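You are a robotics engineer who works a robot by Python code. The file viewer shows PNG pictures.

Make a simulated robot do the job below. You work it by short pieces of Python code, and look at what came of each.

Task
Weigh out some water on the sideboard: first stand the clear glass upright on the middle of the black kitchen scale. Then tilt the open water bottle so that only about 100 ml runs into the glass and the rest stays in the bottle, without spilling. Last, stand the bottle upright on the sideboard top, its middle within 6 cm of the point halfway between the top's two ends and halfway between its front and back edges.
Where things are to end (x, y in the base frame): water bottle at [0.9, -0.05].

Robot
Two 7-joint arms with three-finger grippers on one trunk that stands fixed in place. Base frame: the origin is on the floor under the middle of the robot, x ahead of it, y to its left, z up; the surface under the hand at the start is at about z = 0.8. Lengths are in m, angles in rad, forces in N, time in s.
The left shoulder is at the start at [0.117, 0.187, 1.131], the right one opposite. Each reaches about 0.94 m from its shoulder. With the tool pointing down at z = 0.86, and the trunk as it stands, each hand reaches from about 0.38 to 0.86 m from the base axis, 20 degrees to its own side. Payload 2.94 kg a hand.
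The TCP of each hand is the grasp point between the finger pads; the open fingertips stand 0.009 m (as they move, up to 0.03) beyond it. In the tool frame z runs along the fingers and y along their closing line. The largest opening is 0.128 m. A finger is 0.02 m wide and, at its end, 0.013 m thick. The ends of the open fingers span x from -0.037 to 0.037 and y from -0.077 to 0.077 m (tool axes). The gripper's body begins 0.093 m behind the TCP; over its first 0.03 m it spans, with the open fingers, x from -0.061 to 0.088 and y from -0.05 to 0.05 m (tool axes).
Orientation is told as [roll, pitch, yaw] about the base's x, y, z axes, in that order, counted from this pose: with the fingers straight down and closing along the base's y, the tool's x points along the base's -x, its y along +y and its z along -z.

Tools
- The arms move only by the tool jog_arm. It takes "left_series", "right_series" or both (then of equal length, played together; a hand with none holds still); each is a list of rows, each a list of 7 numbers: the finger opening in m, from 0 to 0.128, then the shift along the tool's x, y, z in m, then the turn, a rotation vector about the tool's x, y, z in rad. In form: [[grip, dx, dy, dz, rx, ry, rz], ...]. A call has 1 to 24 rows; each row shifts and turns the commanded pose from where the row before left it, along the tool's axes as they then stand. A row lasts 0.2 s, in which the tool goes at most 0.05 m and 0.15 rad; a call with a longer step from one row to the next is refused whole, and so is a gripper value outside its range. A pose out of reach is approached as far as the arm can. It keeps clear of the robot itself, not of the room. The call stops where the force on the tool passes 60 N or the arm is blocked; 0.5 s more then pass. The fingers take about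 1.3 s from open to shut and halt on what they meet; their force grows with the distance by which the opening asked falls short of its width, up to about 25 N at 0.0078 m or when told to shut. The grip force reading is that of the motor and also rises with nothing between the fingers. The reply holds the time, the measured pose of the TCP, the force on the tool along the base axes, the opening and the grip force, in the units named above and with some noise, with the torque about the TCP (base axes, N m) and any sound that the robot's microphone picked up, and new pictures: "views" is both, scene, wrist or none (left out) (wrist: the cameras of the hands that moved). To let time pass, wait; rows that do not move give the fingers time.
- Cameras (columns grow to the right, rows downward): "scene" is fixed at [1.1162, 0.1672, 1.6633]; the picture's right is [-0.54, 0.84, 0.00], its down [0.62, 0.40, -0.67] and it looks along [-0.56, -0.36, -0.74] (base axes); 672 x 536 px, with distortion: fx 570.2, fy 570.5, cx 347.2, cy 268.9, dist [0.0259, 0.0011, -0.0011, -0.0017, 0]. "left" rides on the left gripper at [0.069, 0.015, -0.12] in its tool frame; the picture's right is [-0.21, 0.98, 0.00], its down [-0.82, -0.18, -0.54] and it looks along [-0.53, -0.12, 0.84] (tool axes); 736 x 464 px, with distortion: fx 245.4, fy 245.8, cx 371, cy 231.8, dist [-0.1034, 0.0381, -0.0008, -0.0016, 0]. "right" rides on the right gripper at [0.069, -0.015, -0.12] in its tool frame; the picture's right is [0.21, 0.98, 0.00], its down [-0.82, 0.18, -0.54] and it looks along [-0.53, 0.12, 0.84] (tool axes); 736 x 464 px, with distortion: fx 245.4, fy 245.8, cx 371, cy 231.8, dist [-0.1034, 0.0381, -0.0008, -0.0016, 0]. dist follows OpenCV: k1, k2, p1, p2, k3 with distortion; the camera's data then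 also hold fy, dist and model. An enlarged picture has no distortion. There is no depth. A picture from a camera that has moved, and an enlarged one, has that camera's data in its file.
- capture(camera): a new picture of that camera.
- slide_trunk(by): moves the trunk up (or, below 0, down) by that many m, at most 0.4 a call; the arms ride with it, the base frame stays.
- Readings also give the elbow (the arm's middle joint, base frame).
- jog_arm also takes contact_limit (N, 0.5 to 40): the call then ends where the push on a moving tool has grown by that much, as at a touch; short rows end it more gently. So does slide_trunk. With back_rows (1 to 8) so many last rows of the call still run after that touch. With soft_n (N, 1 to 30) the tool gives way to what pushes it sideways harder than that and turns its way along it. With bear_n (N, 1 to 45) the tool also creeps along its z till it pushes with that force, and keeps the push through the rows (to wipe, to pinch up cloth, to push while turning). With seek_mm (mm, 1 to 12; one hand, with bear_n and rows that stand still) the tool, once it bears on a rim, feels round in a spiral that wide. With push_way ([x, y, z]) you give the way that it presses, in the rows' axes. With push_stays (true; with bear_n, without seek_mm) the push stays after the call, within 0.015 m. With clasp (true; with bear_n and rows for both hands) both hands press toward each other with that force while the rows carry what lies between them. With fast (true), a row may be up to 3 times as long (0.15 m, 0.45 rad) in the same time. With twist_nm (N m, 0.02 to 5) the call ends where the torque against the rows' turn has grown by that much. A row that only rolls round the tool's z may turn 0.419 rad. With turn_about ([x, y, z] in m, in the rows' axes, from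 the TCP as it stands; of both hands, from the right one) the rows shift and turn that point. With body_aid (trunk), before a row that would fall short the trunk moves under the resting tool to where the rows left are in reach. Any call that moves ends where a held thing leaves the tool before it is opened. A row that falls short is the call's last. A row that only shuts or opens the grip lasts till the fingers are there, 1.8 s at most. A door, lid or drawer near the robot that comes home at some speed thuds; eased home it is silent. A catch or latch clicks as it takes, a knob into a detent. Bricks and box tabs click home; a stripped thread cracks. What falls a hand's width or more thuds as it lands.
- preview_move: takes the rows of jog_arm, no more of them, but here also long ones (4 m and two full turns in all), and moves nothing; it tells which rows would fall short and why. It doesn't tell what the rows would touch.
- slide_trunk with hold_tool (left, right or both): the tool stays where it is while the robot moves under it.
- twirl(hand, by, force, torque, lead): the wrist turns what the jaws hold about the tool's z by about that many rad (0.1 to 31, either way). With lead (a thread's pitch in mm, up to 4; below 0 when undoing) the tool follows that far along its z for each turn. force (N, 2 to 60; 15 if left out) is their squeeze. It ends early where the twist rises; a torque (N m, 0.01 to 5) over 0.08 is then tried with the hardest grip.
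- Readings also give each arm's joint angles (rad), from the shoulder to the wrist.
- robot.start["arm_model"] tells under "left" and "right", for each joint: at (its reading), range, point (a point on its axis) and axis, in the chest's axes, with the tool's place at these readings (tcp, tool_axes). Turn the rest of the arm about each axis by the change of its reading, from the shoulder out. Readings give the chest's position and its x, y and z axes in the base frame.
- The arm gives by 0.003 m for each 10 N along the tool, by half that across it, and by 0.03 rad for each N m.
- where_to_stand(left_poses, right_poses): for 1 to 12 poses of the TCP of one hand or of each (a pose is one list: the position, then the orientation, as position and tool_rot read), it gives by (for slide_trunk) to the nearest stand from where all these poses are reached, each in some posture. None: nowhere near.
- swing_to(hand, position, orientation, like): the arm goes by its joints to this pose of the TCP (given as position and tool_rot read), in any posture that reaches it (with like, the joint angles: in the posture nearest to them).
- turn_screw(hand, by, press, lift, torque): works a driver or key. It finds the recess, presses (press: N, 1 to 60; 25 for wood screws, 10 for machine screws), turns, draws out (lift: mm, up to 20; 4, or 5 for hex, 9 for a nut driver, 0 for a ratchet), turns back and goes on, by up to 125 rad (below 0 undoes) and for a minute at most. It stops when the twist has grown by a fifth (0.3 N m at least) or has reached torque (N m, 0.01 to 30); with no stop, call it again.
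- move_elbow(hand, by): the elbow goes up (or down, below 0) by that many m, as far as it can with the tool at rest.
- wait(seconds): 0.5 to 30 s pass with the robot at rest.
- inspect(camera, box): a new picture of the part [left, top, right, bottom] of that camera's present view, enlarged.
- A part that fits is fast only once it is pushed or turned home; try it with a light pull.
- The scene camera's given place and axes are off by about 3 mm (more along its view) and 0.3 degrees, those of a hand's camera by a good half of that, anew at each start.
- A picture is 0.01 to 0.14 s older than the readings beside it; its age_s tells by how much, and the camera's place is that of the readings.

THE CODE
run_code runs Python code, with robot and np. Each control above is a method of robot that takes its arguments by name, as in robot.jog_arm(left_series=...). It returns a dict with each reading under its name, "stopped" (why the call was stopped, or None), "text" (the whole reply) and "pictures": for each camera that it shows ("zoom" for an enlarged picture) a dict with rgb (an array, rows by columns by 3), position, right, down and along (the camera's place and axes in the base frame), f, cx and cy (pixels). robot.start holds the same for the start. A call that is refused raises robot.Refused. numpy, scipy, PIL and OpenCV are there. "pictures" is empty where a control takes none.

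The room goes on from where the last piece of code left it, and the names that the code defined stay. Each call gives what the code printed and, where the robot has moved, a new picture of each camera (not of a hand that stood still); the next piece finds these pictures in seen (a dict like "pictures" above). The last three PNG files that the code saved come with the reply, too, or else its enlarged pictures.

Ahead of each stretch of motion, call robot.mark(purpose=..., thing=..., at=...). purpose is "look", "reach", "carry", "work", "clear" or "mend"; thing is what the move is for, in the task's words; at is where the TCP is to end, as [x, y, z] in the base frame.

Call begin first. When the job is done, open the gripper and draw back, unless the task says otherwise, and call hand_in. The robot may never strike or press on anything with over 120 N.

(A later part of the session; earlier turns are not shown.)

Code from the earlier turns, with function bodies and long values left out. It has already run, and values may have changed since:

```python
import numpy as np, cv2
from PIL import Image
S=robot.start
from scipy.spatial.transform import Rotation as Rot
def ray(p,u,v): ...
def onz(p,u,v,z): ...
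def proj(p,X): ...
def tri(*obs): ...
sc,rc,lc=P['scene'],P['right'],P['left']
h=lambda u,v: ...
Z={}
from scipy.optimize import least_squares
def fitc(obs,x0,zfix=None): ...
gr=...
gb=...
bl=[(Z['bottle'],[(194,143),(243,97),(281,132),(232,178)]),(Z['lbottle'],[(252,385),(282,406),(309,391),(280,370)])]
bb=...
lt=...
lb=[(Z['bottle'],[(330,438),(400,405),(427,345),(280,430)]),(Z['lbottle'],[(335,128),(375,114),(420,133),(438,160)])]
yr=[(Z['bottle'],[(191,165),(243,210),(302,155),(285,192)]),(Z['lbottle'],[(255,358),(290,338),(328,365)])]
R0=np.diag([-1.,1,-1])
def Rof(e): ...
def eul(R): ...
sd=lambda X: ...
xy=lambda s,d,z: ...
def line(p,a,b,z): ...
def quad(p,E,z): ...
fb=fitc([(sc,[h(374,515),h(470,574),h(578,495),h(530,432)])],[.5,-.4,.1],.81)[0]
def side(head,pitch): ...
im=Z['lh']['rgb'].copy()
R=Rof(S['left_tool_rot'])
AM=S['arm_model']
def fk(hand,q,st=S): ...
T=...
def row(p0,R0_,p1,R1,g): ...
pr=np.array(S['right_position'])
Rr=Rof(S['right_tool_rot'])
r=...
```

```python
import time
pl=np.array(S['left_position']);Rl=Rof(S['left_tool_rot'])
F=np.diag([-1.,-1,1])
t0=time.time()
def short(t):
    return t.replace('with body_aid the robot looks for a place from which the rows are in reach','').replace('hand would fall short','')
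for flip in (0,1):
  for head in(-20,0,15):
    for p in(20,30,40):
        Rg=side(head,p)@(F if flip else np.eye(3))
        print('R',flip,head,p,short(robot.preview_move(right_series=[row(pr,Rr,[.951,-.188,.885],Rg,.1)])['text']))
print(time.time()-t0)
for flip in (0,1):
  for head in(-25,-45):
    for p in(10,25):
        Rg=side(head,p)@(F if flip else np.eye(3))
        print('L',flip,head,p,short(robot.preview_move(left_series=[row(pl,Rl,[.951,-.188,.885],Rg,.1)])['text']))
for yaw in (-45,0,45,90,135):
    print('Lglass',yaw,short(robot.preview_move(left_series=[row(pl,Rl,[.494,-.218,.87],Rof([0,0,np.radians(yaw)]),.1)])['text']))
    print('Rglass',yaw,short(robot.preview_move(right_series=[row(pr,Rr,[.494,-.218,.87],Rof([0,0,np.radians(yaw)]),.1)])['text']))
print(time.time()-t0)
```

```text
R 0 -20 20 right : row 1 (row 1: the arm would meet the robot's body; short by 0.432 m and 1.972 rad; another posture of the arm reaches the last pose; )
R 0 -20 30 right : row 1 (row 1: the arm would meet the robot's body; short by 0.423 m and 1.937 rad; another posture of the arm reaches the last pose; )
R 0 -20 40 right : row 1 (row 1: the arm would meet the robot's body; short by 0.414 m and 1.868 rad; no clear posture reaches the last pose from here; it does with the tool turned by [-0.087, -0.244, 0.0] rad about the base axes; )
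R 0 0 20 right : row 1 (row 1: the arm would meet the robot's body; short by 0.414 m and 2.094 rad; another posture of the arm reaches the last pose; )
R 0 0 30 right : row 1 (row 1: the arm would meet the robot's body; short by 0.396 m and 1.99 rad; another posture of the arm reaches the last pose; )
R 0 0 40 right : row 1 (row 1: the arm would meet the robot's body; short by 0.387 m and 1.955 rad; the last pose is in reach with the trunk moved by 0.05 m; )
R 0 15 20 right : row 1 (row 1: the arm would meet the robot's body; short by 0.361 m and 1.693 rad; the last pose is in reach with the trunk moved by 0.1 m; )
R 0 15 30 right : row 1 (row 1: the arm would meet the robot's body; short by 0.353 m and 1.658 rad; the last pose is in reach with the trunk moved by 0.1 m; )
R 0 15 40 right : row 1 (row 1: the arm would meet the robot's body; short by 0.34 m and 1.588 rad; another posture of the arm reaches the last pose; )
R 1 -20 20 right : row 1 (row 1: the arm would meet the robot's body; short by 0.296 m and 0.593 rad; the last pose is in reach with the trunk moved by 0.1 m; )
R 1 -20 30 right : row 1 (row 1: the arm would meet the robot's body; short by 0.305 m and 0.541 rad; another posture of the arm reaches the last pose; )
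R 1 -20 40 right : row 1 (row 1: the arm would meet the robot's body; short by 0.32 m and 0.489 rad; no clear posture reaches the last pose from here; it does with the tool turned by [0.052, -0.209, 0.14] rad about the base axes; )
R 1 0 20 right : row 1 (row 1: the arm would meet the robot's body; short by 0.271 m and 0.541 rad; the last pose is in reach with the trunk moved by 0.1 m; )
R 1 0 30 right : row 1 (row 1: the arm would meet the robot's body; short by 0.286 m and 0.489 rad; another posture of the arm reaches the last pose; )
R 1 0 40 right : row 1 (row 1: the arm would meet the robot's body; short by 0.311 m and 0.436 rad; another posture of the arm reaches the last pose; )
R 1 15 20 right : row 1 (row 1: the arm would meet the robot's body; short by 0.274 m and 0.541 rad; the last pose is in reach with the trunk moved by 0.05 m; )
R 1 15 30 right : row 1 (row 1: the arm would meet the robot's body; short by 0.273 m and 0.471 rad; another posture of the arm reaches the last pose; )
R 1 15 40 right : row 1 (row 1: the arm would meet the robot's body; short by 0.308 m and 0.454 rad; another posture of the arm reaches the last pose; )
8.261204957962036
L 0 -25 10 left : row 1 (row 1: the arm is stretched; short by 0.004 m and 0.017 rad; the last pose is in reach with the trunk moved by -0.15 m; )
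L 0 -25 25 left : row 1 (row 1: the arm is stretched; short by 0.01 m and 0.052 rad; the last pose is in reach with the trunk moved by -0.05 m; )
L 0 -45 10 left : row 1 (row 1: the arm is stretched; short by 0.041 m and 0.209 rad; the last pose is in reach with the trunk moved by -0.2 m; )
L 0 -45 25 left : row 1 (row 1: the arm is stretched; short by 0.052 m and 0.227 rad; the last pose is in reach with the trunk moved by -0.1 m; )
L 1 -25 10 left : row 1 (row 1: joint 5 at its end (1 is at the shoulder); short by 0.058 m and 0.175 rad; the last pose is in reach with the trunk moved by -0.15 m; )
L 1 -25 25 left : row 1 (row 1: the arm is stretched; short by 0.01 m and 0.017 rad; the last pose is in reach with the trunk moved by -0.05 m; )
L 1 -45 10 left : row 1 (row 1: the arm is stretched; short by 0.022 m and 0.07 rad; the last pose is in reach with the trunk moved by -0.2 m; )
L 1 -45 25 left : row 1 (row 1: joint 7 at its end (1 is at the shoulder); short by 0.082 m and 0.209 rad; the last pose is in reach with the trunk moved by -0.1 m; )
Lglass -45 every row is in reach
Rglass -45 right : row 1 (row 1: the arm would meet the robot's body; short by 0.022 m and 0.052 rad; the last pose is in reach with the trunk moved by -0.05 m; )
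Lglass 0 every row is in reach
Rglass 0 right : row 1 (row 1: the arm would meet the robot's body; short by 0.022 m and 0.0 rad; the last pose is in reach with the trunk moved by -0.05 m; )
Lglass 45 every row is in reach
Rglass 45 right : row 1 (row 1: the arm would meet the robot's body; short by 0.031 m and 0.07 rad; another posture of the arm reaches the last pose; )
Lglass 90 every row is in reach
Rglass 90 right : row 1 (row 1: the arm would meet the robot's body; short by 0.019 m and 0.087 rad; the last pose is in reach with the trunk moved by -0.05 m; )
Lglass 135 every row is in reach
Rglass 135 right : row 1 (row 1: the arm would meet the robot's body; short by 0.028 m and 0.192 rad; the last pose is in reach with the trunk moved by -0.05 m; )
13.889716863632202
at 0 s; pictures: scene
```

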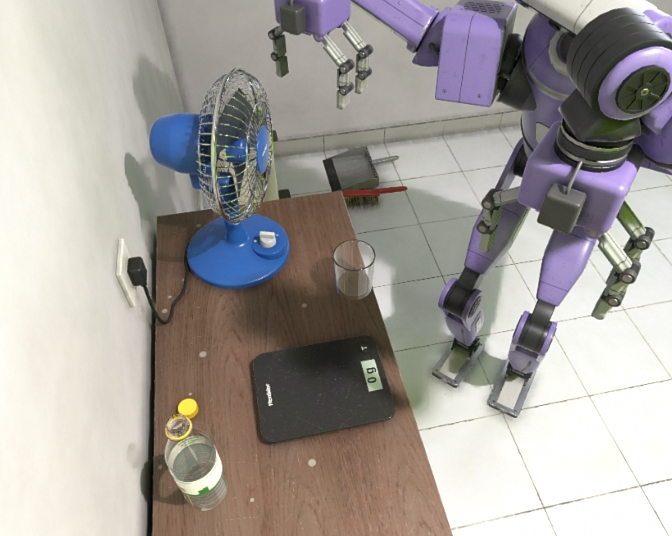

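```python
def ikpath(hand,q,poses,st=S):
    q=np.array(q,float);rg=np.array(AM[hand]['range']);out=[]
    for p,R in poses:
        for it in range(40):
            T,RT,pts,axs=fk(hand,q,st)
            e=np.r_[p-T,0.3*Rot.from_matrix(R@RT.T).as_rotvec()]
            if np.linalg.norm(e)<2e-4:break
            J=np.vstack([np.cross(axs,T-pts).T,0.3*axs.T])
            for k in range(2):
                dq=J.T@np.linalg.solve(J@J.T+4e-4*np.eye(6),e)
                bad=((q+dq>rg[:,1])&(q>=rg[:,1]-1e-6))|((q+dq<rg[:,0])&(q<=rg[:,0]+1e-6))
                if not bad.any():break
                J[:,bad]=0
            q=np.clip(q+np.clip(dq,-.2,.2),rg[:,0],rg[:,1])
        out.append((q.copy(),pts[3],pts[5],np.linalg.norm(e)))
    return out
def lin(p0,Ra,p1,Rb,n):
    rv=Rot.from_matrix(Ra.T@Rb).as_rotvec()
    return [(np.array(p0)+(np.array(p1)-p0)*t,Ra@Rot.from_rotvec(rv*t).as_matrix()) for t in np.arange(1,n+1)/n]
ps=lin(pr,Rr,[.494,-.218,1.0],Rr,5)+lin(np.array([.494,-.218,1.0]),Rr,[.494,-.218,.87],Rr,3)+lin(np.array([.494,-.218,.92]),Rr,[.718,-.138,.92],Rr,4)
for o in ikpath('right',S['right_joint angles'],ps):print(o[0].round(2),o[1].round(3),sd(o[1]).round(3))
def rows_of(p,R,poses,g):
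    out=[]
    for i,(p1,R1) in enumerate(poses):
        out.append([float(x) for x in row(p,R,p1,R1,g[i] if hasattr(g,'__len__') else g)]);p,R=np.array(p1),R1
    return out
print(robot.preview_move(right_series=rows_of(pr,Rr,ps,.128))['text'])
for tgt in ([.39,-.25,1.17],[.39,-.25,1.05],[.35,-.33,1.17],[.35,-.33,1.0]):
    print(tgt,robot.preview_move(right_series=[row(pr,Rr,tgt,Rr,.128)])['text'])
import re
for z in(.885,1.05):
  for dd in(.76,.78,.80,.82,.84,.86,.88,.90,.92):
    t=robot.preview_move(left_series=[row(pl,Rl,xy(.54,dd,z),side(-45,20),.1)])['text'];print(z,dd,short(t))
```

```text
[ 0.71  2.08  0.38  1.95  2.19 -1.81  0.72] [ 0.174 -0.51   1.277] [-0.238  0.484  1.277]
[ 0.59  2.17  0.37  1.99  2.21 -1.62  0.72] [ 0.18  -0.493  1.302] [-0.222  0.476  1.302]
[ 0.44  2.27  0.39  2.02  2.23 -1.45  0.72] [ 0.195 -0.47   1.326] [-0.195  0.47   1.326]
[ 0.3   2.37  0.42  2.03  2.24 -1.29  0.73] [ 0.218 -0.444  1.345] [-0.16   0.468  1.345]
[ 0.16  2.47  0.46  2.02  2.25 -1.16  0.75] [ 0.246 -0.415  1.355] [-0.119  0.467  1.355]
[ 0.07  2.49  0.45  2.05  2.2  -1.04  0.77] [ 0.262 -0.409  1.349] [-0.104  0.475  1.349]
[-0.03  2.52  0.43  2.07  2.14 -0.92  0.8 ] [ 0.282 -0.399  1.342] [-0.083  0.482  1.342]
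[-0.15  2.57  0.43  2.07  2.08 -0.8   0.84] [ 0.305 -0.388  1.33 ] [-0.059  0.49   1.33 ]
[-0.24  2.57  0.66  1.86  2.16 -1.02  0.76] [ 0.319 -0.384  1.318] [-0.047  0.497  1.318]
[-0.64  2.57  1.15  1.61  1.98 -1.25  0.79] [ 0.359 -0.389  1.251] [-0.021  0.529  1.251]
[-1.05  2.57  1.65  1.47  1.64 -1.54  0.82] [ 0.369 -0.395  1.211] [-0.018  0.541  1.211]
[-1.05  2.57  1.65  1.39  1.64 -1.54  0.83] [ 0.369 -0.395  1.211] [-0.018  0.541  1.211]
right hand would fall short: row 8, 9, 10, 11, 12 (row 8: the arm would meet the robot's body; short by 0.02 m and 0.0 rad; the last pose is in reach with the trunk moved by 0.05 m; with body_aid the robot looks for a place from which the rows are in reach)
[0.39, -0.25, 1.17] every row is in reach
[0.39, -0.25, 1.05] every row is in reach
[0.35, -0.33, 1.17] right hand would fall short: row 1 (row 1: the arm would meet the robot's body; short by 0.052 m and 0.0 rad; another posture of the arm reaches the last pose; with body_aid the robot looks for a place from which the rows are in reach)
[0.35, -0.33, 1.0] every row is in reach
0.885 0.76 every row is in reach
0.885 0.78 every row is in reach
0.885 0.8 left : row 1 (row 1: the arm is stretched; short by 0.034 m and 0.14 rad; the last pose is in reach with the trunk moved by -0.05 m; )
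0.885 0.82 left : row 1 (row 1: the arm is stretched; short by 0.073 m and 0.332 rad; the last pose is in reach with the trunk moved by -0.1 m; )
0.885 0.84 left : row 1 (row 1: the arm is stretched; short by 0.119 m and 0.524 rad; the last pose is in reach with the trunk moved by -0.15 m; )
0.885 0.86 left : row 1 (row 1: the arm is stretched; short by 0.172 m and 0.733 rad; the last pose is in reach with the trunk moved by -0.25 m; )
0.885 0.88 left : row 1 (row 1: the arm is stretched; short by 0.225 m and 0.942 rad; no clear posture reaches the last pose from here; )
0.885 0.9 left : row 1 (row 1: the arm is stretched; short by 0.277 m and 1.117 rad; no clear posture reaches the last pose from here; )
0.885 0.92 left : row 1 (row 1: the arm is stretched; short by 0.323 m and 1.274 rad; no clear posture reaches the last pose from here; )
1.05 0.76 every row is in reach
1.05 0.78 every row is in reach
1.05 0.8 every row is in reach
1.05 0.82 left : row 1 (row 1: the arm is stretched; short by 0.047 m and 0.227 rad; the last pose is in reach with the trunk moved by -0.15 m; )
1.05 0.84 left : row 1 (row 1: the arm is stretched; short by 0.108 m and 0.541 rad; no clear posture reaches the last pose from here; )
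1.05 0.86 left : row 1 (row 1: the arm is stretched; short by 0.204 m and 0.995 rad; no clear posture reaches the last pose from here; )
1.05 0.88 left : row 1 (row 1: the arm is stretched; short by 0.271 m and 1.274 rad; no clear posture reaches the last pose from here; )
1.05 0.9 left : row 1 (row 1: the arm is stretched; short by 0.318 m and 1.431 rad; no clear posture reaches the last pose from here; )
1.05 0.92 left : row 1 (row 1: the arm is stretched; short by 0.355 m and 1.536 rad; no clear posture reaches the last pose from here; )
at 0 s; pictures: scene
```

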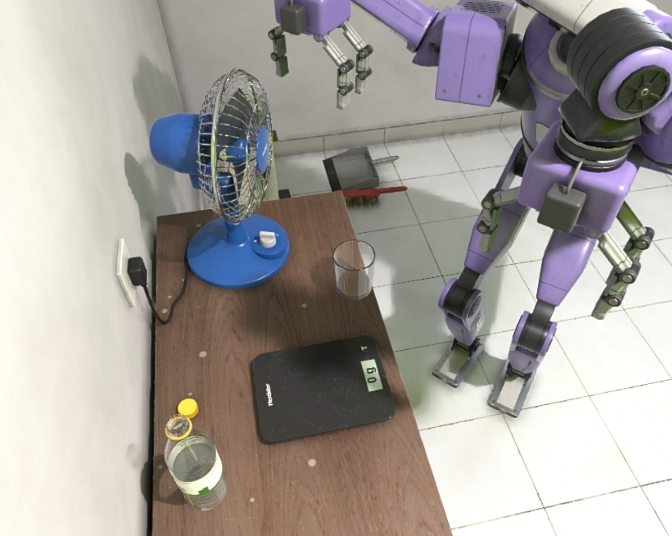

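```python
from scipy.special import comb
from scipy.spatial.transform import Slerp
last=S
def pose(hand): return np.array(last[hand+'_position']),Rof(last[hand+'_tool_rot'])
def ease(n,ra=.3):
    t=(np.arange(n)+.5)/n;v=np.minimum(1,np.minimum(t,1-t)/ra);v=np.sin(v*np.pi/2);return np.cumsum(v)/v.sum()
def bez(C,Ra,Rb,n,r0=0,r1=1,ra=.3):
    C=np.array(C,float);m=len(C)-1;u=np.linspace(0,1,400)
    B=sum(comb(m,i)*(u**i*(1-u)**(m-i))[:,None]*C[i] for i in range(m+1))
    L=np.r_[0,np.cumsum(np.linalg.norm(np.diff(B,axis=0),axis=1))];L=L/max(L[-1],1e-9)
    rv=Rot.from_matrix(Ra.T@Rb).as_rotvec();out=[]
    for t in ease(n,ra):
        p=np.array([np.interp(t,L,B[:,k]) for k in range(3)]);w=np.clip((t-r0)/(r1-r0),0,1)
        out.append((p,Ra@Rot.from_rotvec(rv*w).as_matrix()))
    return out
def mx(rows):
    a=np.array(rows);return len(a),np.linalg.norm(a[:,1:4],axis=1).max().round(4),np.linalg.norm(a[:,4:],axis=1).max().round(4)
def jog(**k):
    global last
    last=robot.jog_arm(**k);print(last['text']);return last
RG=side(-90,78);PG=np.array([.495,-.218,.872])
ps1=bez([pl,[.52,-.15,1.05],PG-.13*RG[:,2],PG],Rl,RG,19,0,.86)
rows1=rows_of(pl,Rl,ps1,.115);print(mx(rows1),robot.preview_move(left_series=rows1)['text'])
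o=ikpath('left',S['left_joint angles'],ps1)
for (p,R),x in zip(ps1,o):print(p.round(3),x[0].round(2),x[1].round(3),x[2].round(3))
RG2=side(-60,78);PG2=np.array([.719,-.138,.892])
ps2=lin(PG,RG,PG2,RG2,4)+lin(PG2+[0,0,.07],RG2,xy(.55,.66,.95),side(-45,20),4)
for (p,R),x in zip(ps2,ikpath('left',o[-1][0],ps2)):print(p.round(3),x[0].round(2),x[1].round(3),x[2].round(3))
print(robot.preview_move(left_series=rows_of(pl,Rl,ps1[1::2]+[ps1[-1]]+ps2,.1))['text'])
```

```text
(19, np.float64(0.0341), np.float64(0.1237)) every row is in reach
[0.631 0.118 1.187] [ 2.46  1.04 -1.21  1.29 -1.28  2.01 -2.23] [0.419 0.334 1.275] [0.632 0.119 1.425]
[0.627 0.107 1.181] [ 2.46  1.04 -1.21  1.32 -1.26  1.99 -2.15] [0.421 0.332 1.274] [0.628 0.109 1.419]
[0.619 0.089 1.172] [ 2.45  1.02 -1.21  1.36 -1.24  1.96 -2.02] [0.424 0.328 1.271] [0.622 0.093 1.41 ]
[0.609 0.065 1.16 ] [ 2.44  1.   -1.22  1.4  -1.21  1.92 -1.86] [0.428 0.322 1.268] [0.615 0.072 1.397]
[0.598 0.039 1.145] [ 2.43  0.98 -1.23  1.45 -1.19  1.87 -1.68] [0.433 0.314 1.265] [0.605 0.049 1.383]
[0.586 0.011 1.13 ] [ 2.42  0.95 -1.24  1.49 -1.17  1.82 -1.49] [0.438 0.305 1.262] [0.595 0.025 1.367]
[ 0.575 -0.017  1.114] [ 2.42  0.92 -1.25  1.53 -1.16  1.76 -1.31] [0.443 0.294 1.258] [0.584 0.002 1.351]
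[ 0.563 -0.044  1.097] [ 2.41  0.88 -1.27  1.57 -1.16  1.7  -1.13] [0.448 0.282 1.255] [ 0.573 -0.021  1.334]
[ 0.551 -0.071  1.08 ] [ 2.41  0.84 -1.29  1.6  -1.17  1.63 -0.96] [0.453 0.269 1.251] [ 0.561 -0.044  1.316]
[ 0.54  -0.098  1.061] [ 2.4   0.8  -1.31  1.62 -1.18  1.57 -0.79] [0.457 0.255 1.247] [ 0.549 -0.066  1.297]
[ 0.529 -0.123  1.041] [ 2.4   0.76 -1.34  1.64 -1.2   1.5  -0.62] [0.461 0.24  1.242] [ 0.537 -0.087  1.277]
[ 0.519 -0.147  1.019] [ 2.39  0.71 -1.37  1.66 -1.23  1.43 -0.45] [0.465 0.225 1.236] [ 0.526 -0.107  1.254]
[ 0.51  -0.168  0.994] [ 2.38  0.67 -1.4   1.68 -1.27  1.37 -0.28] [0.469 0.21  1.228] [ 0.515 -0.125  1.228]
[ 0.503 -0.186  0.966] [ 2.36  0.63 -1.44  1.69 -1.32  1.3  -0.12] [0.472 0.196 1.218] [ 0.505 -0.139  1.2  ]
[ 0.498 -0.2    0.937] [ 2.34  0.59 -1.47  1.7  -1.37  1.24  0.02] [0.475 0.185 1.206] [ 0.498 -0.15   1.17 ]
[ 0.496 -0.208  0.911] [ 2.31  0.56 -1.5   1.69 -1.41  1.2   0.04] [0.478 0.175 1.192] [ 0.496 -0.159  1.144]
[ 0.495 -0.214  0.89 ] [ 2.29  0.53 -1.52  1.67 -1.44  1.18  0.05] [0.479 0.168 1.18 ] [ 0.495 -0.164  1.123]
[ 0.495 -0.217  0.877] [ 2.27  0.51 -1.54  1.66 -1.45  1.16  0.05] [0.48  0.164 1.173] [ 0.495 -0.167  1.109]
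[ 0.495 -0.218  0.872] [ 2.26  0.51 -1.54  1.66 -1.46  1.15  0.05] [0.48  0.162 1.17 ] [ 0.495 -0.168  1.105]
[ 0.551 -0.198  0.877] [ 2.25  0.55 -1.54  1.55 -1.44  1.17  0.03] [0.481 0.177 1.17 ] [ 0.544 -0.149  1.11 ]
[ 0.607 -0.178  0.882] [ 2.24  0.56 -1.54  1.42 -1.41  1.19  0.01] [0.481 0.184 1.167] [ 0.594 -0.13   1.115]
[ 0.663 -0.158  0.887] [ 2.24  0.55 -1.54  1.25 -1.39  1.21 -0.02] [0.482 0.181 1.164] [ 0.644 -0.112  1.12 ]
[ 0.719 -0.138  0.892] [ 2.23  0.51 -1.54  1.02 -1.36  1.25 -0.07] [0.482 0.165 1.157] [ 0.694 -0.095  1.125]
[ 0.753 -0.123  0.959] [ 2.25  0.68 -1.48  1.18 -1.4   1.06 -0.  ] [0.478 0.225 1.181] [ 0.69  -0.038  1.172]
[ 0.787 -0.108  0.956] [ 2.15  0.79 -1.44  1.3  -1.54  0.79  0.08] [0.473 0.272 1.156] [0.687 0.012 1.135]
[ 0.821 -0.093  0.953] [ 2.03  0.85 -1.4   1.34 -1.71  0.5   0.19] [0.466 0.303 1.123] [0.689 0.052 1.088]
[ 0.856 -0.078  0.95 ] [ 1.89  0.85 -1.31  1.29 -1.99  0.23  0.37] [0.459 0.315 1.077] [0.697 0.08  1.031]
every row is in reach
at 0 s; pictures: scene
```

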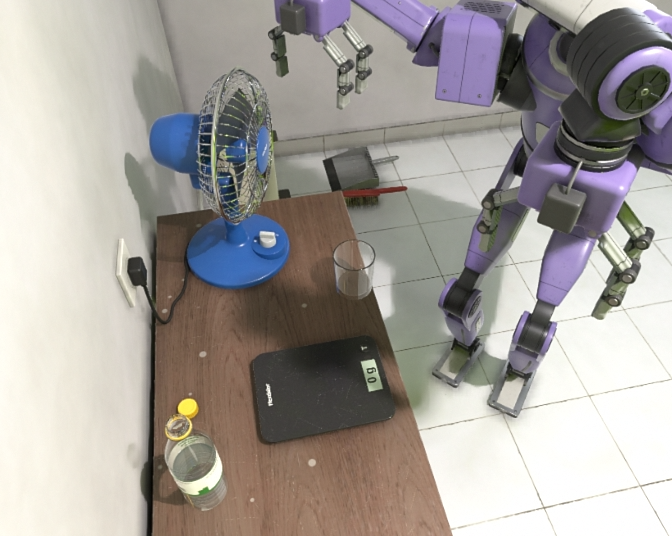

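```python
robot.mark(purpose='reach',thing='clear glass',at=PG.tolist())
r=jog(left_series=rows1)
z=robot.inspect(camera='scene',box=[280,170,440,320])['pictures']['zoom'];Image.fromarray(z['rgb']).save('a.png')
```

```text
t: 4.2
left_position: [0.4941, -0.218, 0.8704]
left_tool_rot: [0.006, 0.211, 1.574]
left_ft_force: [0.8, 0.6, -0.4]
left_wrist_torque: [0.01, 0.03, -0.01]
left_gripper_width: 0.1149
left_grasp_force: 0.0
left_joint angles: [2.358, 0.506, -1.656, 1.66, -1.367, 1.051, 0.037]
left_elbow: [0.4744, 0.1556, 1.1981]
right_position: [0.4186, -0.3419, 1.169]
right_tool_rot: [0.001, 0.0, 0.001]
right_ft_force: [-0.9, 0.1, 0.6]
right_wrist_torque: [-0.03, 0.0, -0.02]
right_gripper_width: 0.1279
right_grasp_force: 0.0
right_joint angles: [0.799, 2.016, 0.415, 1.888, 2.183, -1.972, 0.712]
right_elbow: [0.1744, -0.5211, 1.2613]
left joints allow a turn about the tool's z of: [2.967, -0.698]
trunk travel left (down, up): [-0.323, 0.224]
chest position: [0.0692, 0.0, 1.1185]
chest axes: [[0.8344, 0.0, -0.5511], [0.0, 1.0, 0.0], [0.5511, 0.0, 0.8344]]
at 4 s; pictures: scene, left, a.png
```

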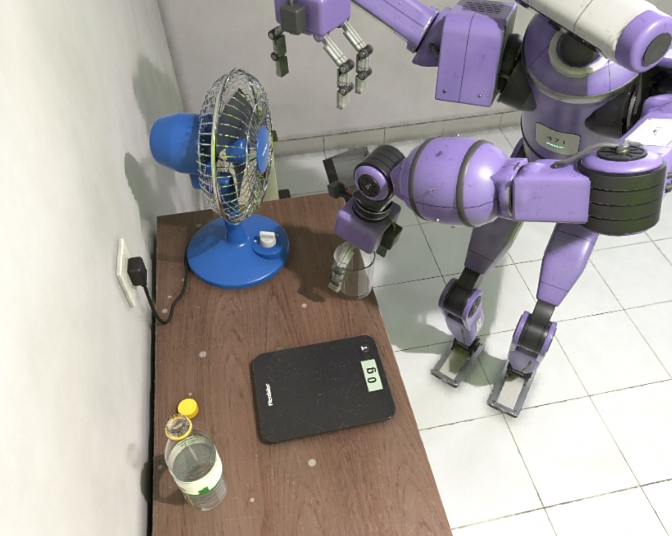

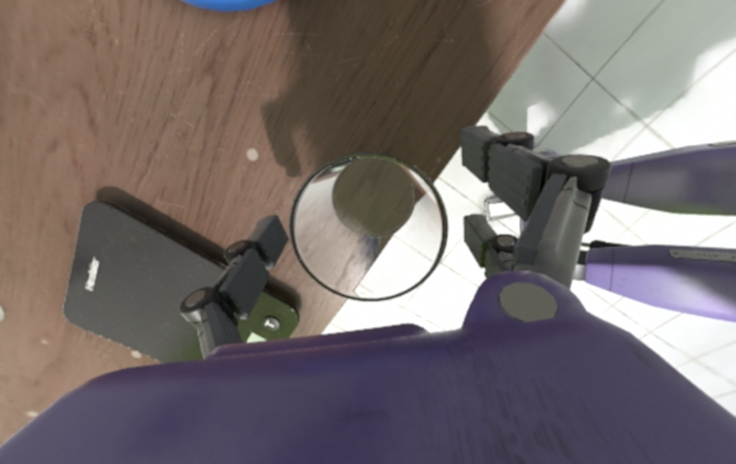

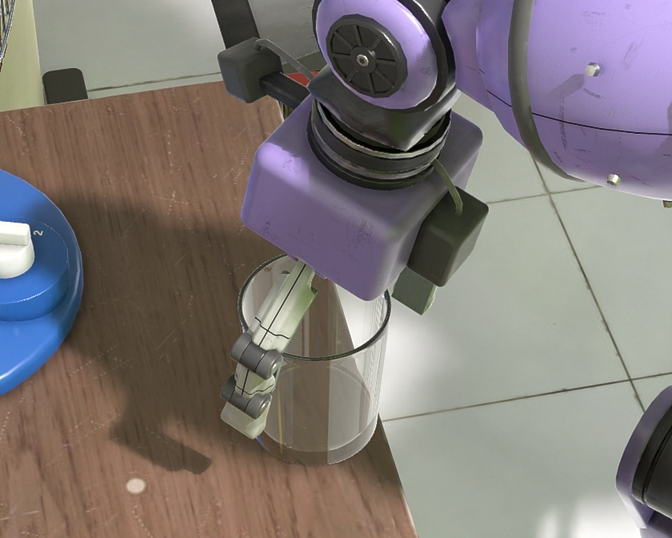

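```python
lp=seen['left']
pts=[(290,228),(369,153),(448,228),(370,301)]
c=fitc([(lp,pts)],[.5,-.2,.04],.894);print(c)
print(fitc([(lp,pts),gr[0]],[.5,-.2,.04,.894]))
if np.linalg.norm(c[0][:2]-[.493,-.218])<.004:
    r=jog(left_series=[[.062,0,0,0,0,0,0]])
    z=robot.inspect(camera='scene',box=[280,170,440,320])['pictures']['zoom'];Image.fromarray(z['rgb']).save('a.png')
```

```text
(array([ 0.4941, -0.2183,  0.0375]), np.float64(5.9635794297206723e-05))
(array([ 0.494 , -0.2193,  0.0389,  0.8944]), np.float64(0.002436559399631902))
t: 5.2
left_position: [0.4946, -0.2179, 0.8705]
left_tool_rot: [0.001, 0.21, 1.573]
left_ft_force: [0.1, -0.8, 0.0]
left_mean force: [0.54, -0.1, 0.49]
left_wrist_torque: [0.04, 0.05, -0.03]
left_gripper_width: 0.0744
left_grasp_force: 23.9
left_joint angles: [2.358, 0.506, -1.658, 1.66, -1.37, 1.049, 0.038]
left_elbow: [0.4767, 0.1547, 1.202]
right_position: [0.4187, -0.3418, 1.1689]
right_tool_rot: [0.001, 0.0, 0.001]
right_ft_force: [-0.5, -0.4, -0.2]
right_mean force: [-0.11, 0.34, 0.26]
right_wrist_torque: [0.0, -0.02, -0.05]
right_gripper_width: 0.1279
right_grasp_force: 0.1
right_joint angles: [0.799, 2.016, 0.415, 1.888, 2.185, -1.972, 0.712]
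right_elbow: [0.1717, -0.5202, 1.2602]
left joints allow a turn about the tool's z of: [2.967, -0.698]
trunk travel left (down, up): [-0.323, 0.224]
chest position: [0.0693, 0.0, 1.1185]
chest axes: [[0.8344, 0.0, -0.5512], [0.0, 1.0, 0.0], [0.5512, 0.0, 0.8344]]
at 5 s; pictures: scene, left, a.png
```

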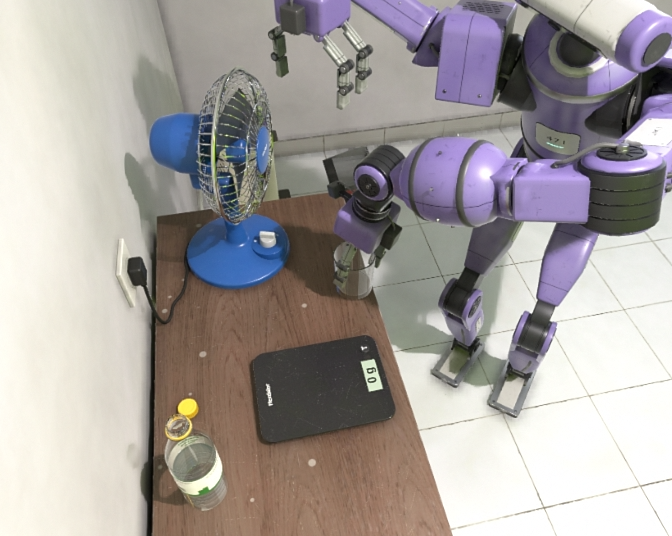

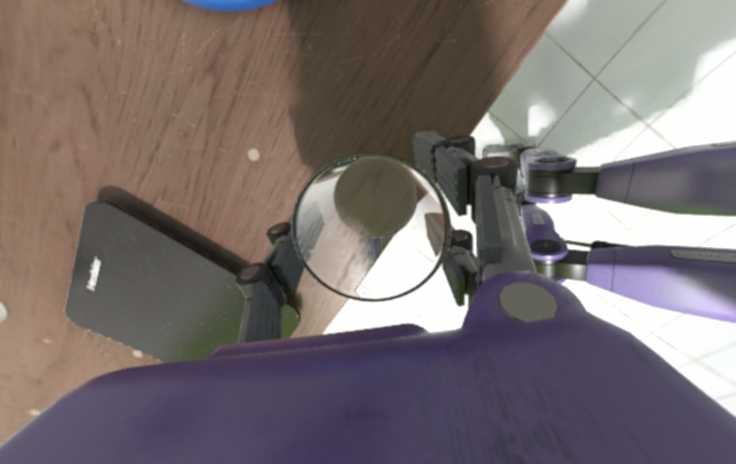

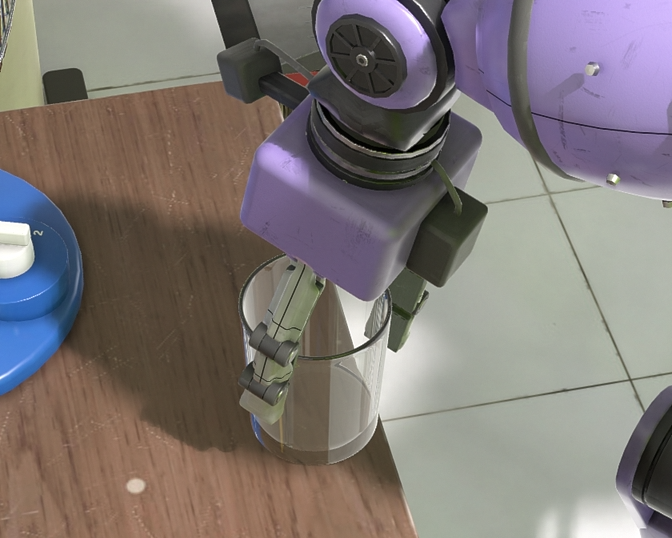

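```python
p,R=pose('left')
PG2=np.array([.719,-.1375,.900])
ps=bez([p,p+[0,.005,.085],PG2+[0,0,.05],PG2],R,RG2,14,.1,.9)
rows=rows_of(p,R,ps,.062);print(mx(rows),[x[0].round(3) for x in ps])
robot.mark(purpose='carry',thing='clear glass',at=[.719,-.1375,.8905])
r=jog(left_series=rows)
z=robot.inspect(camera='scene',box=[220,290,420,450])['pictures']['zoom'];Image.fromarray(z['rgb']).save('a.png')
z2=robot.inspect(camera='right',box=[335,215,515,340])['pictures']['zoom'];Image.fromarray(z2['rgb']).save('b.png')
```

```text
(14, np.float64(0.0255), np.float64(0.0594)) [array([ 0.495, -0.218,  0.875]), array([ 0.498, -0.216,  0.888]), array([ 0.51 , -0.211,  0.904]), array([ 0.529, -0.203,  0.918]), array([ 0.552, -0.195,  0.927]), array([ 0.575, -0.187,  0.932]), array([ 0.599, -0.179,  0.935]), array([ 0.623, -0.17 ,  0.936]), array([ 0.647, -0.162,  0.935]), array([ 0.671, -0.154,  0.932]), array([ 0.694, -0.146,  0.925]), array([ 0.711, -0.14 ,  0.915]), array([ 0.718, -0.138,  0.905]), array([ 0.719, -0.138,  0.9  ])]
t: 7.1
left_position: [0.6206, -0.1714, 0.9383]
left_tool_rot: [0.004, 0.206, 1.88]
left_ft_force: [-0.2, 0.1, -0.1]
left_wrist_torque: [0.02, 0.0, 0.03]
left_gripper_width: 0.0619
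left_grasp_force: 0.1
left_joint angles: [2.347, 0.586, -1.562, 1.37, -1.299, 1.234, -0.005]
left_elbow: [0.4766, 0.184, 1.2066]
right_position: [0.4187, -0.3417, 1.1689]
right_tool_rot: [0.001, 0.0, 0.001]
right_ft_force: [0.6, 0.2, -0.5]
right_wrist_torque: [-0.02, 0.0, -0.01]
right_gripper_width: 0.1279
right_grasp_force: 0.0
right_joint angles: [0.799, 2.014, 0.415, 1.89, 2.182, -1.97, 0.714]
right_elbow: [0.1717, -0.5202, 1.2602]
left joints allow a turn about the tool's z of: [2.967, -0.698]
trunk travel left (down, up): [-0.324, 0.224]
chest position: [0.0696, -0.0007, 1.1199]
chest axes: [[0.8349, -0.0001, -0.5504], [0.0, 1.0, -0.0001], [0.5504, 0.0001, 0.8349]]
stopped in row 8 (left hand): the held thing left the tool; the commanded pose is now the measured one
at 7 s; pictures: scene, left, a.png, b.png
```

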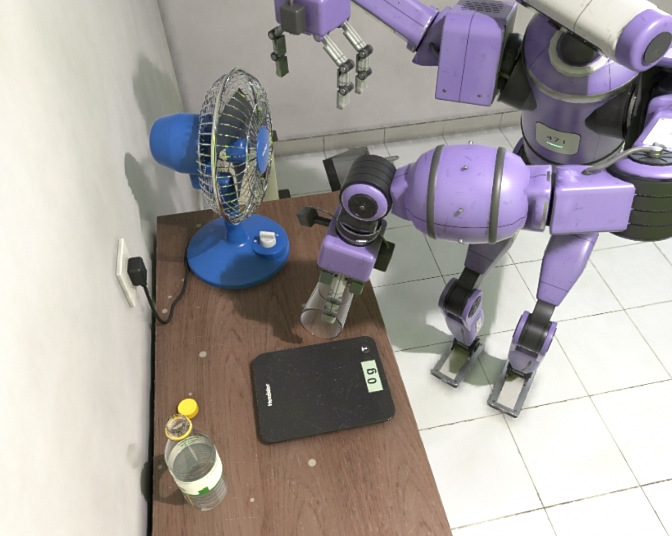

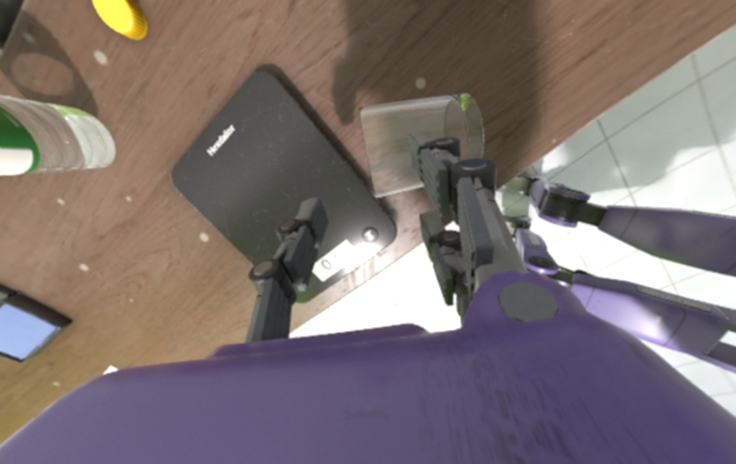

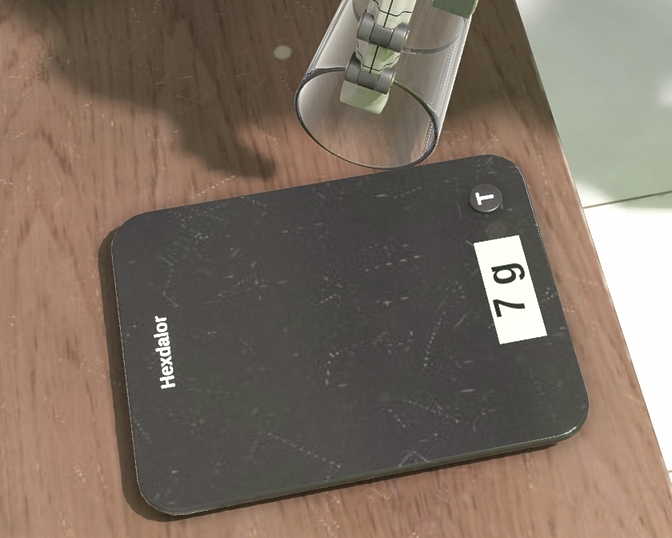

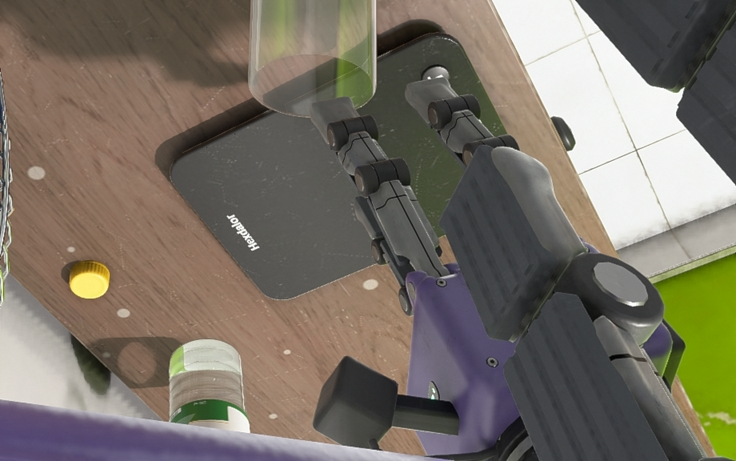

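```python
A=robot.inspect(camera='scene',box=[275,255,395,355])['pictures']['zoom'];Image.fromarray(A['rgb']).save('a.png')
B=robot.inspect(camera='right',box=[355,165,475,260])['pictures']['zoom'];Image.fromarray(B['rgb']).save('b.png')
r=robot.inspect(camera='left',box=[330,75,520,215]);C=r['pictures']['zoom'];Image.fromarray(C['rgb']).save('c.png');print(r['text'])
```

```text
3.07 times; it has an f, cx and cy of its own
at 9 s; pictures: a.png, b.png, c.png
```

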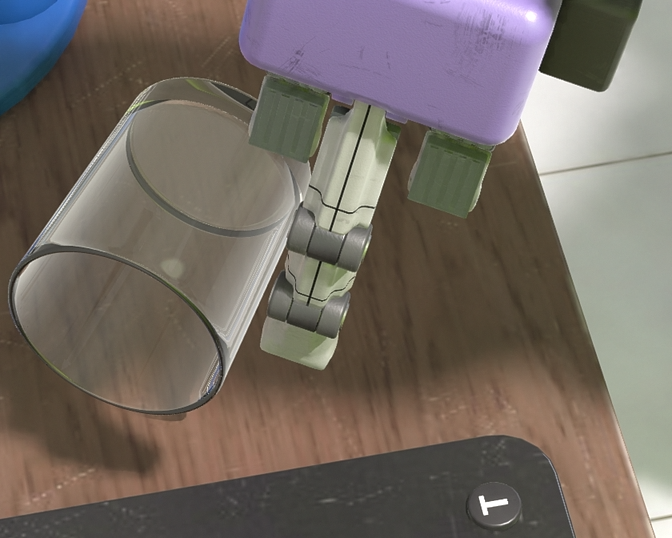

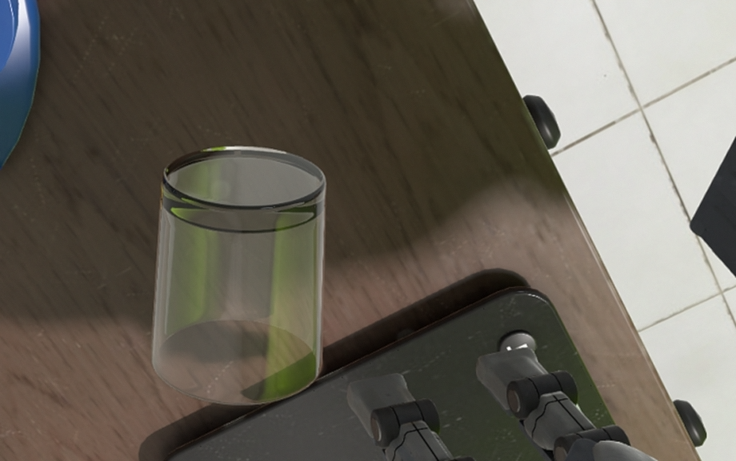

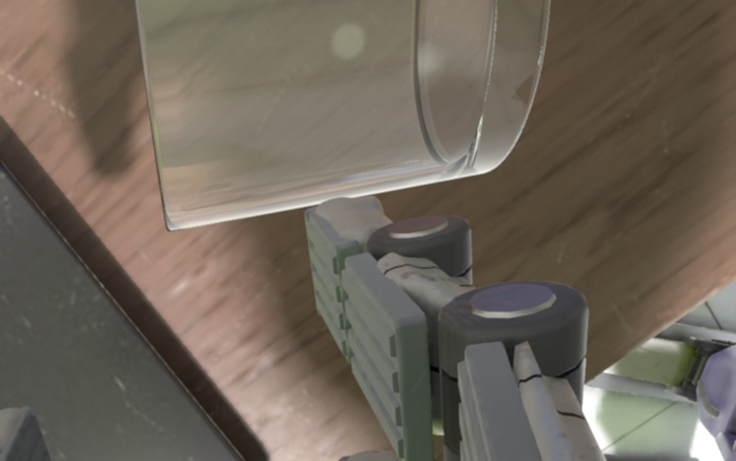

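```python
r=robot.inspect(camera='scene',box=[220,240,400,384]);A=r['pictures']['zoom'];Image.fromarray(A['rgb']).save('a.png');print(r['text'],r.get('t'))
B=robot.inspect(camera='right',box=[320,150,490,280])['pictures']['zoom'];Image.fromarray(B['rgb']).save('b.png')
r=robot.capture(camera='left');C=r['pictures']['left'];Image.fromarray(C['rgb']).save('c.png');print(r['text'])
```

```text
3.74 times; it has an f, cx and cy of its own None
taken
at 9 s; pictures: a.png, b.png, c.png
```

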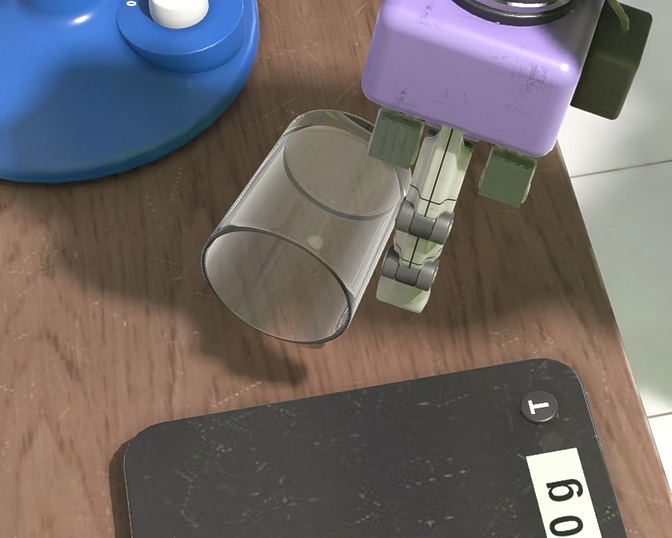

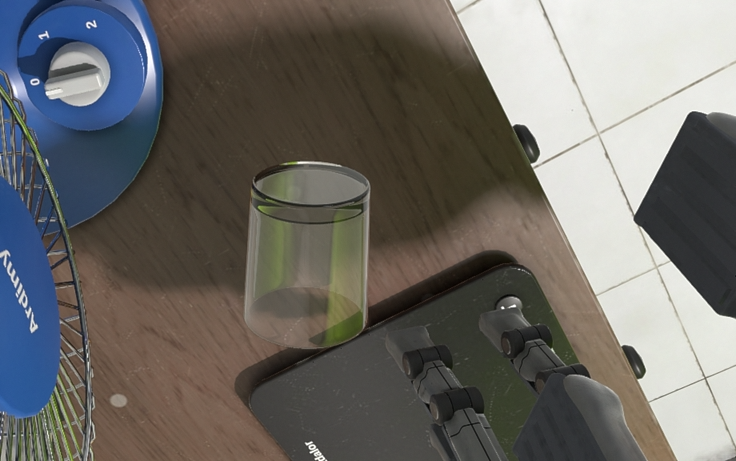

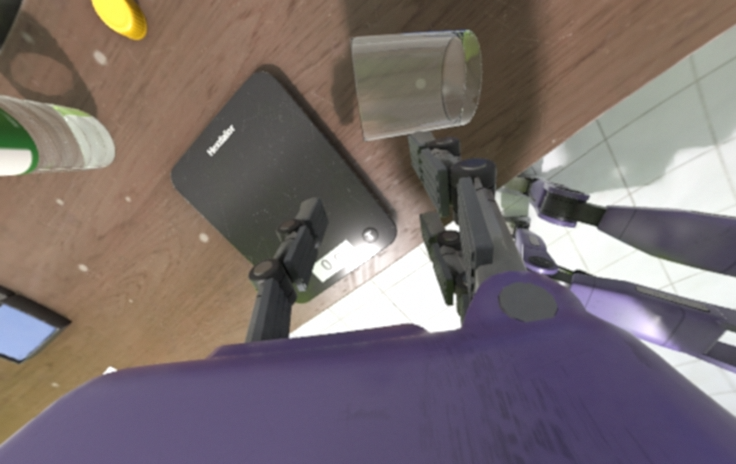

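```python
def circ(c,a,r,n=180):
    a=a/np.linalg.norm(a);u=np.cross(a,[0,0,1.]) if abs(a[2])<.9 else np.cross(a,[1.,0,0]);u/=np.linalg.norm(u);v=np.cross(a,u)
    t=np.linspace(0,2*np.pi,n);return c+r*(np.cos(t)[:,None]*u+np.sin(t)[:,None]*v)
def dpoly(Q,pt):
    a=Q[:-1];b=Q[1:];t=np.clip(((pt-a)*(b-a)).sum(1)/np.maximum(((b-a)**2).sum(1),1e-12),0,1)
    return np.linalg.norm(a+t[:,None]*(b-a)-pt,axis=1).min()
def ax(hd,el): return np.array([np.cos(hd)*np.cos(el),np.sin(hd)*np.cos(el),np.sin(el)])
rimo=[(A,[(201,262),(243,226),(320,258),(353,308),(310,345),(240,320)]),(B,[(245,315),(270,340),(310,349),(350,341),(367,322)]),(C,[(351,39),(365,140)])]
baso=[(A,[(292,121),(325,110),(365,120)]),(B,[(251,182),(305,162),(370,187),(315,207)]),(C,[(470,31),(482,75),(470,120)])]
def res(x):
    a=ax(x[3],x[4]);o=[]
    for p,pts in rimo:
        Q=proj(p,circ(x[:3]+x[5]*a,a,x[6]));sca=np.linalg.norm(x[:3]-p['position'])/p['f']
        o+=[dpoly(Q,np.array(q))*sca for q in pts]
    for p,pts in baso:
        Q=proj(p,circ(x[:3],a,x[7]));sca=np.linalg.norm(x[:3]-p['position'])/p['f']
        o+=[dpoly(Q,np.array(q))*sca for q in pts]
    return o
f=least_squares(res,[.55,-.27,.835,.15,.06,.093,.04,.035]);print(f.x,np.degrees(f.x[3:5]),np.round(f.fun,4))
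GL=f.x
p,R=pose('left')
L=robot.inspect(camera='left',box=[230,110,530,350])['pictures']['zoom']
Bz=robot.inspect(camera='right',box=[385,220,495,320])['pictures']['zoom']
for nm,pic in(('a',L),('b',Bz)):
    im=pic['rgb'].copy()
    for (x0,x1,y) in((-.01,.01,-.031),(.017,.037,.031),(-.037,-.017,.031)):
        for zz,col in((.02,(255,0,0)),(0,(0,255,0)),(-.02,(0,0,255)),(-.04,(255,255,0))):
            q=proj(pic,np.array([p+R@[x0,y,zz],p+R@[x1,y,zz]]));cv2.polylines(im,[q.astype(np.int32)],False,col,1)
    Image.fromarray(im).resize((1472,922),Image.LANCZOS).save(nm+'.png')
```

```text
[ 0.5532 -0.2713  0.8372  0.2125  0.0504  0.091   0.0399  0.0344] [12.1726  2.8882] [0.0013 0.0022 0.0003 0.0006 0.0009 0.0002 0.0017 0.0022 0.0009 0.0003
 0.0005 0.0023 0.0011 0.003  0.0011 0.0003 0.0006 0.0009 0.0009 0.0011
 0.0023 0.0034 0.0006]
at 9 s; pictures: a.png, b.png
```

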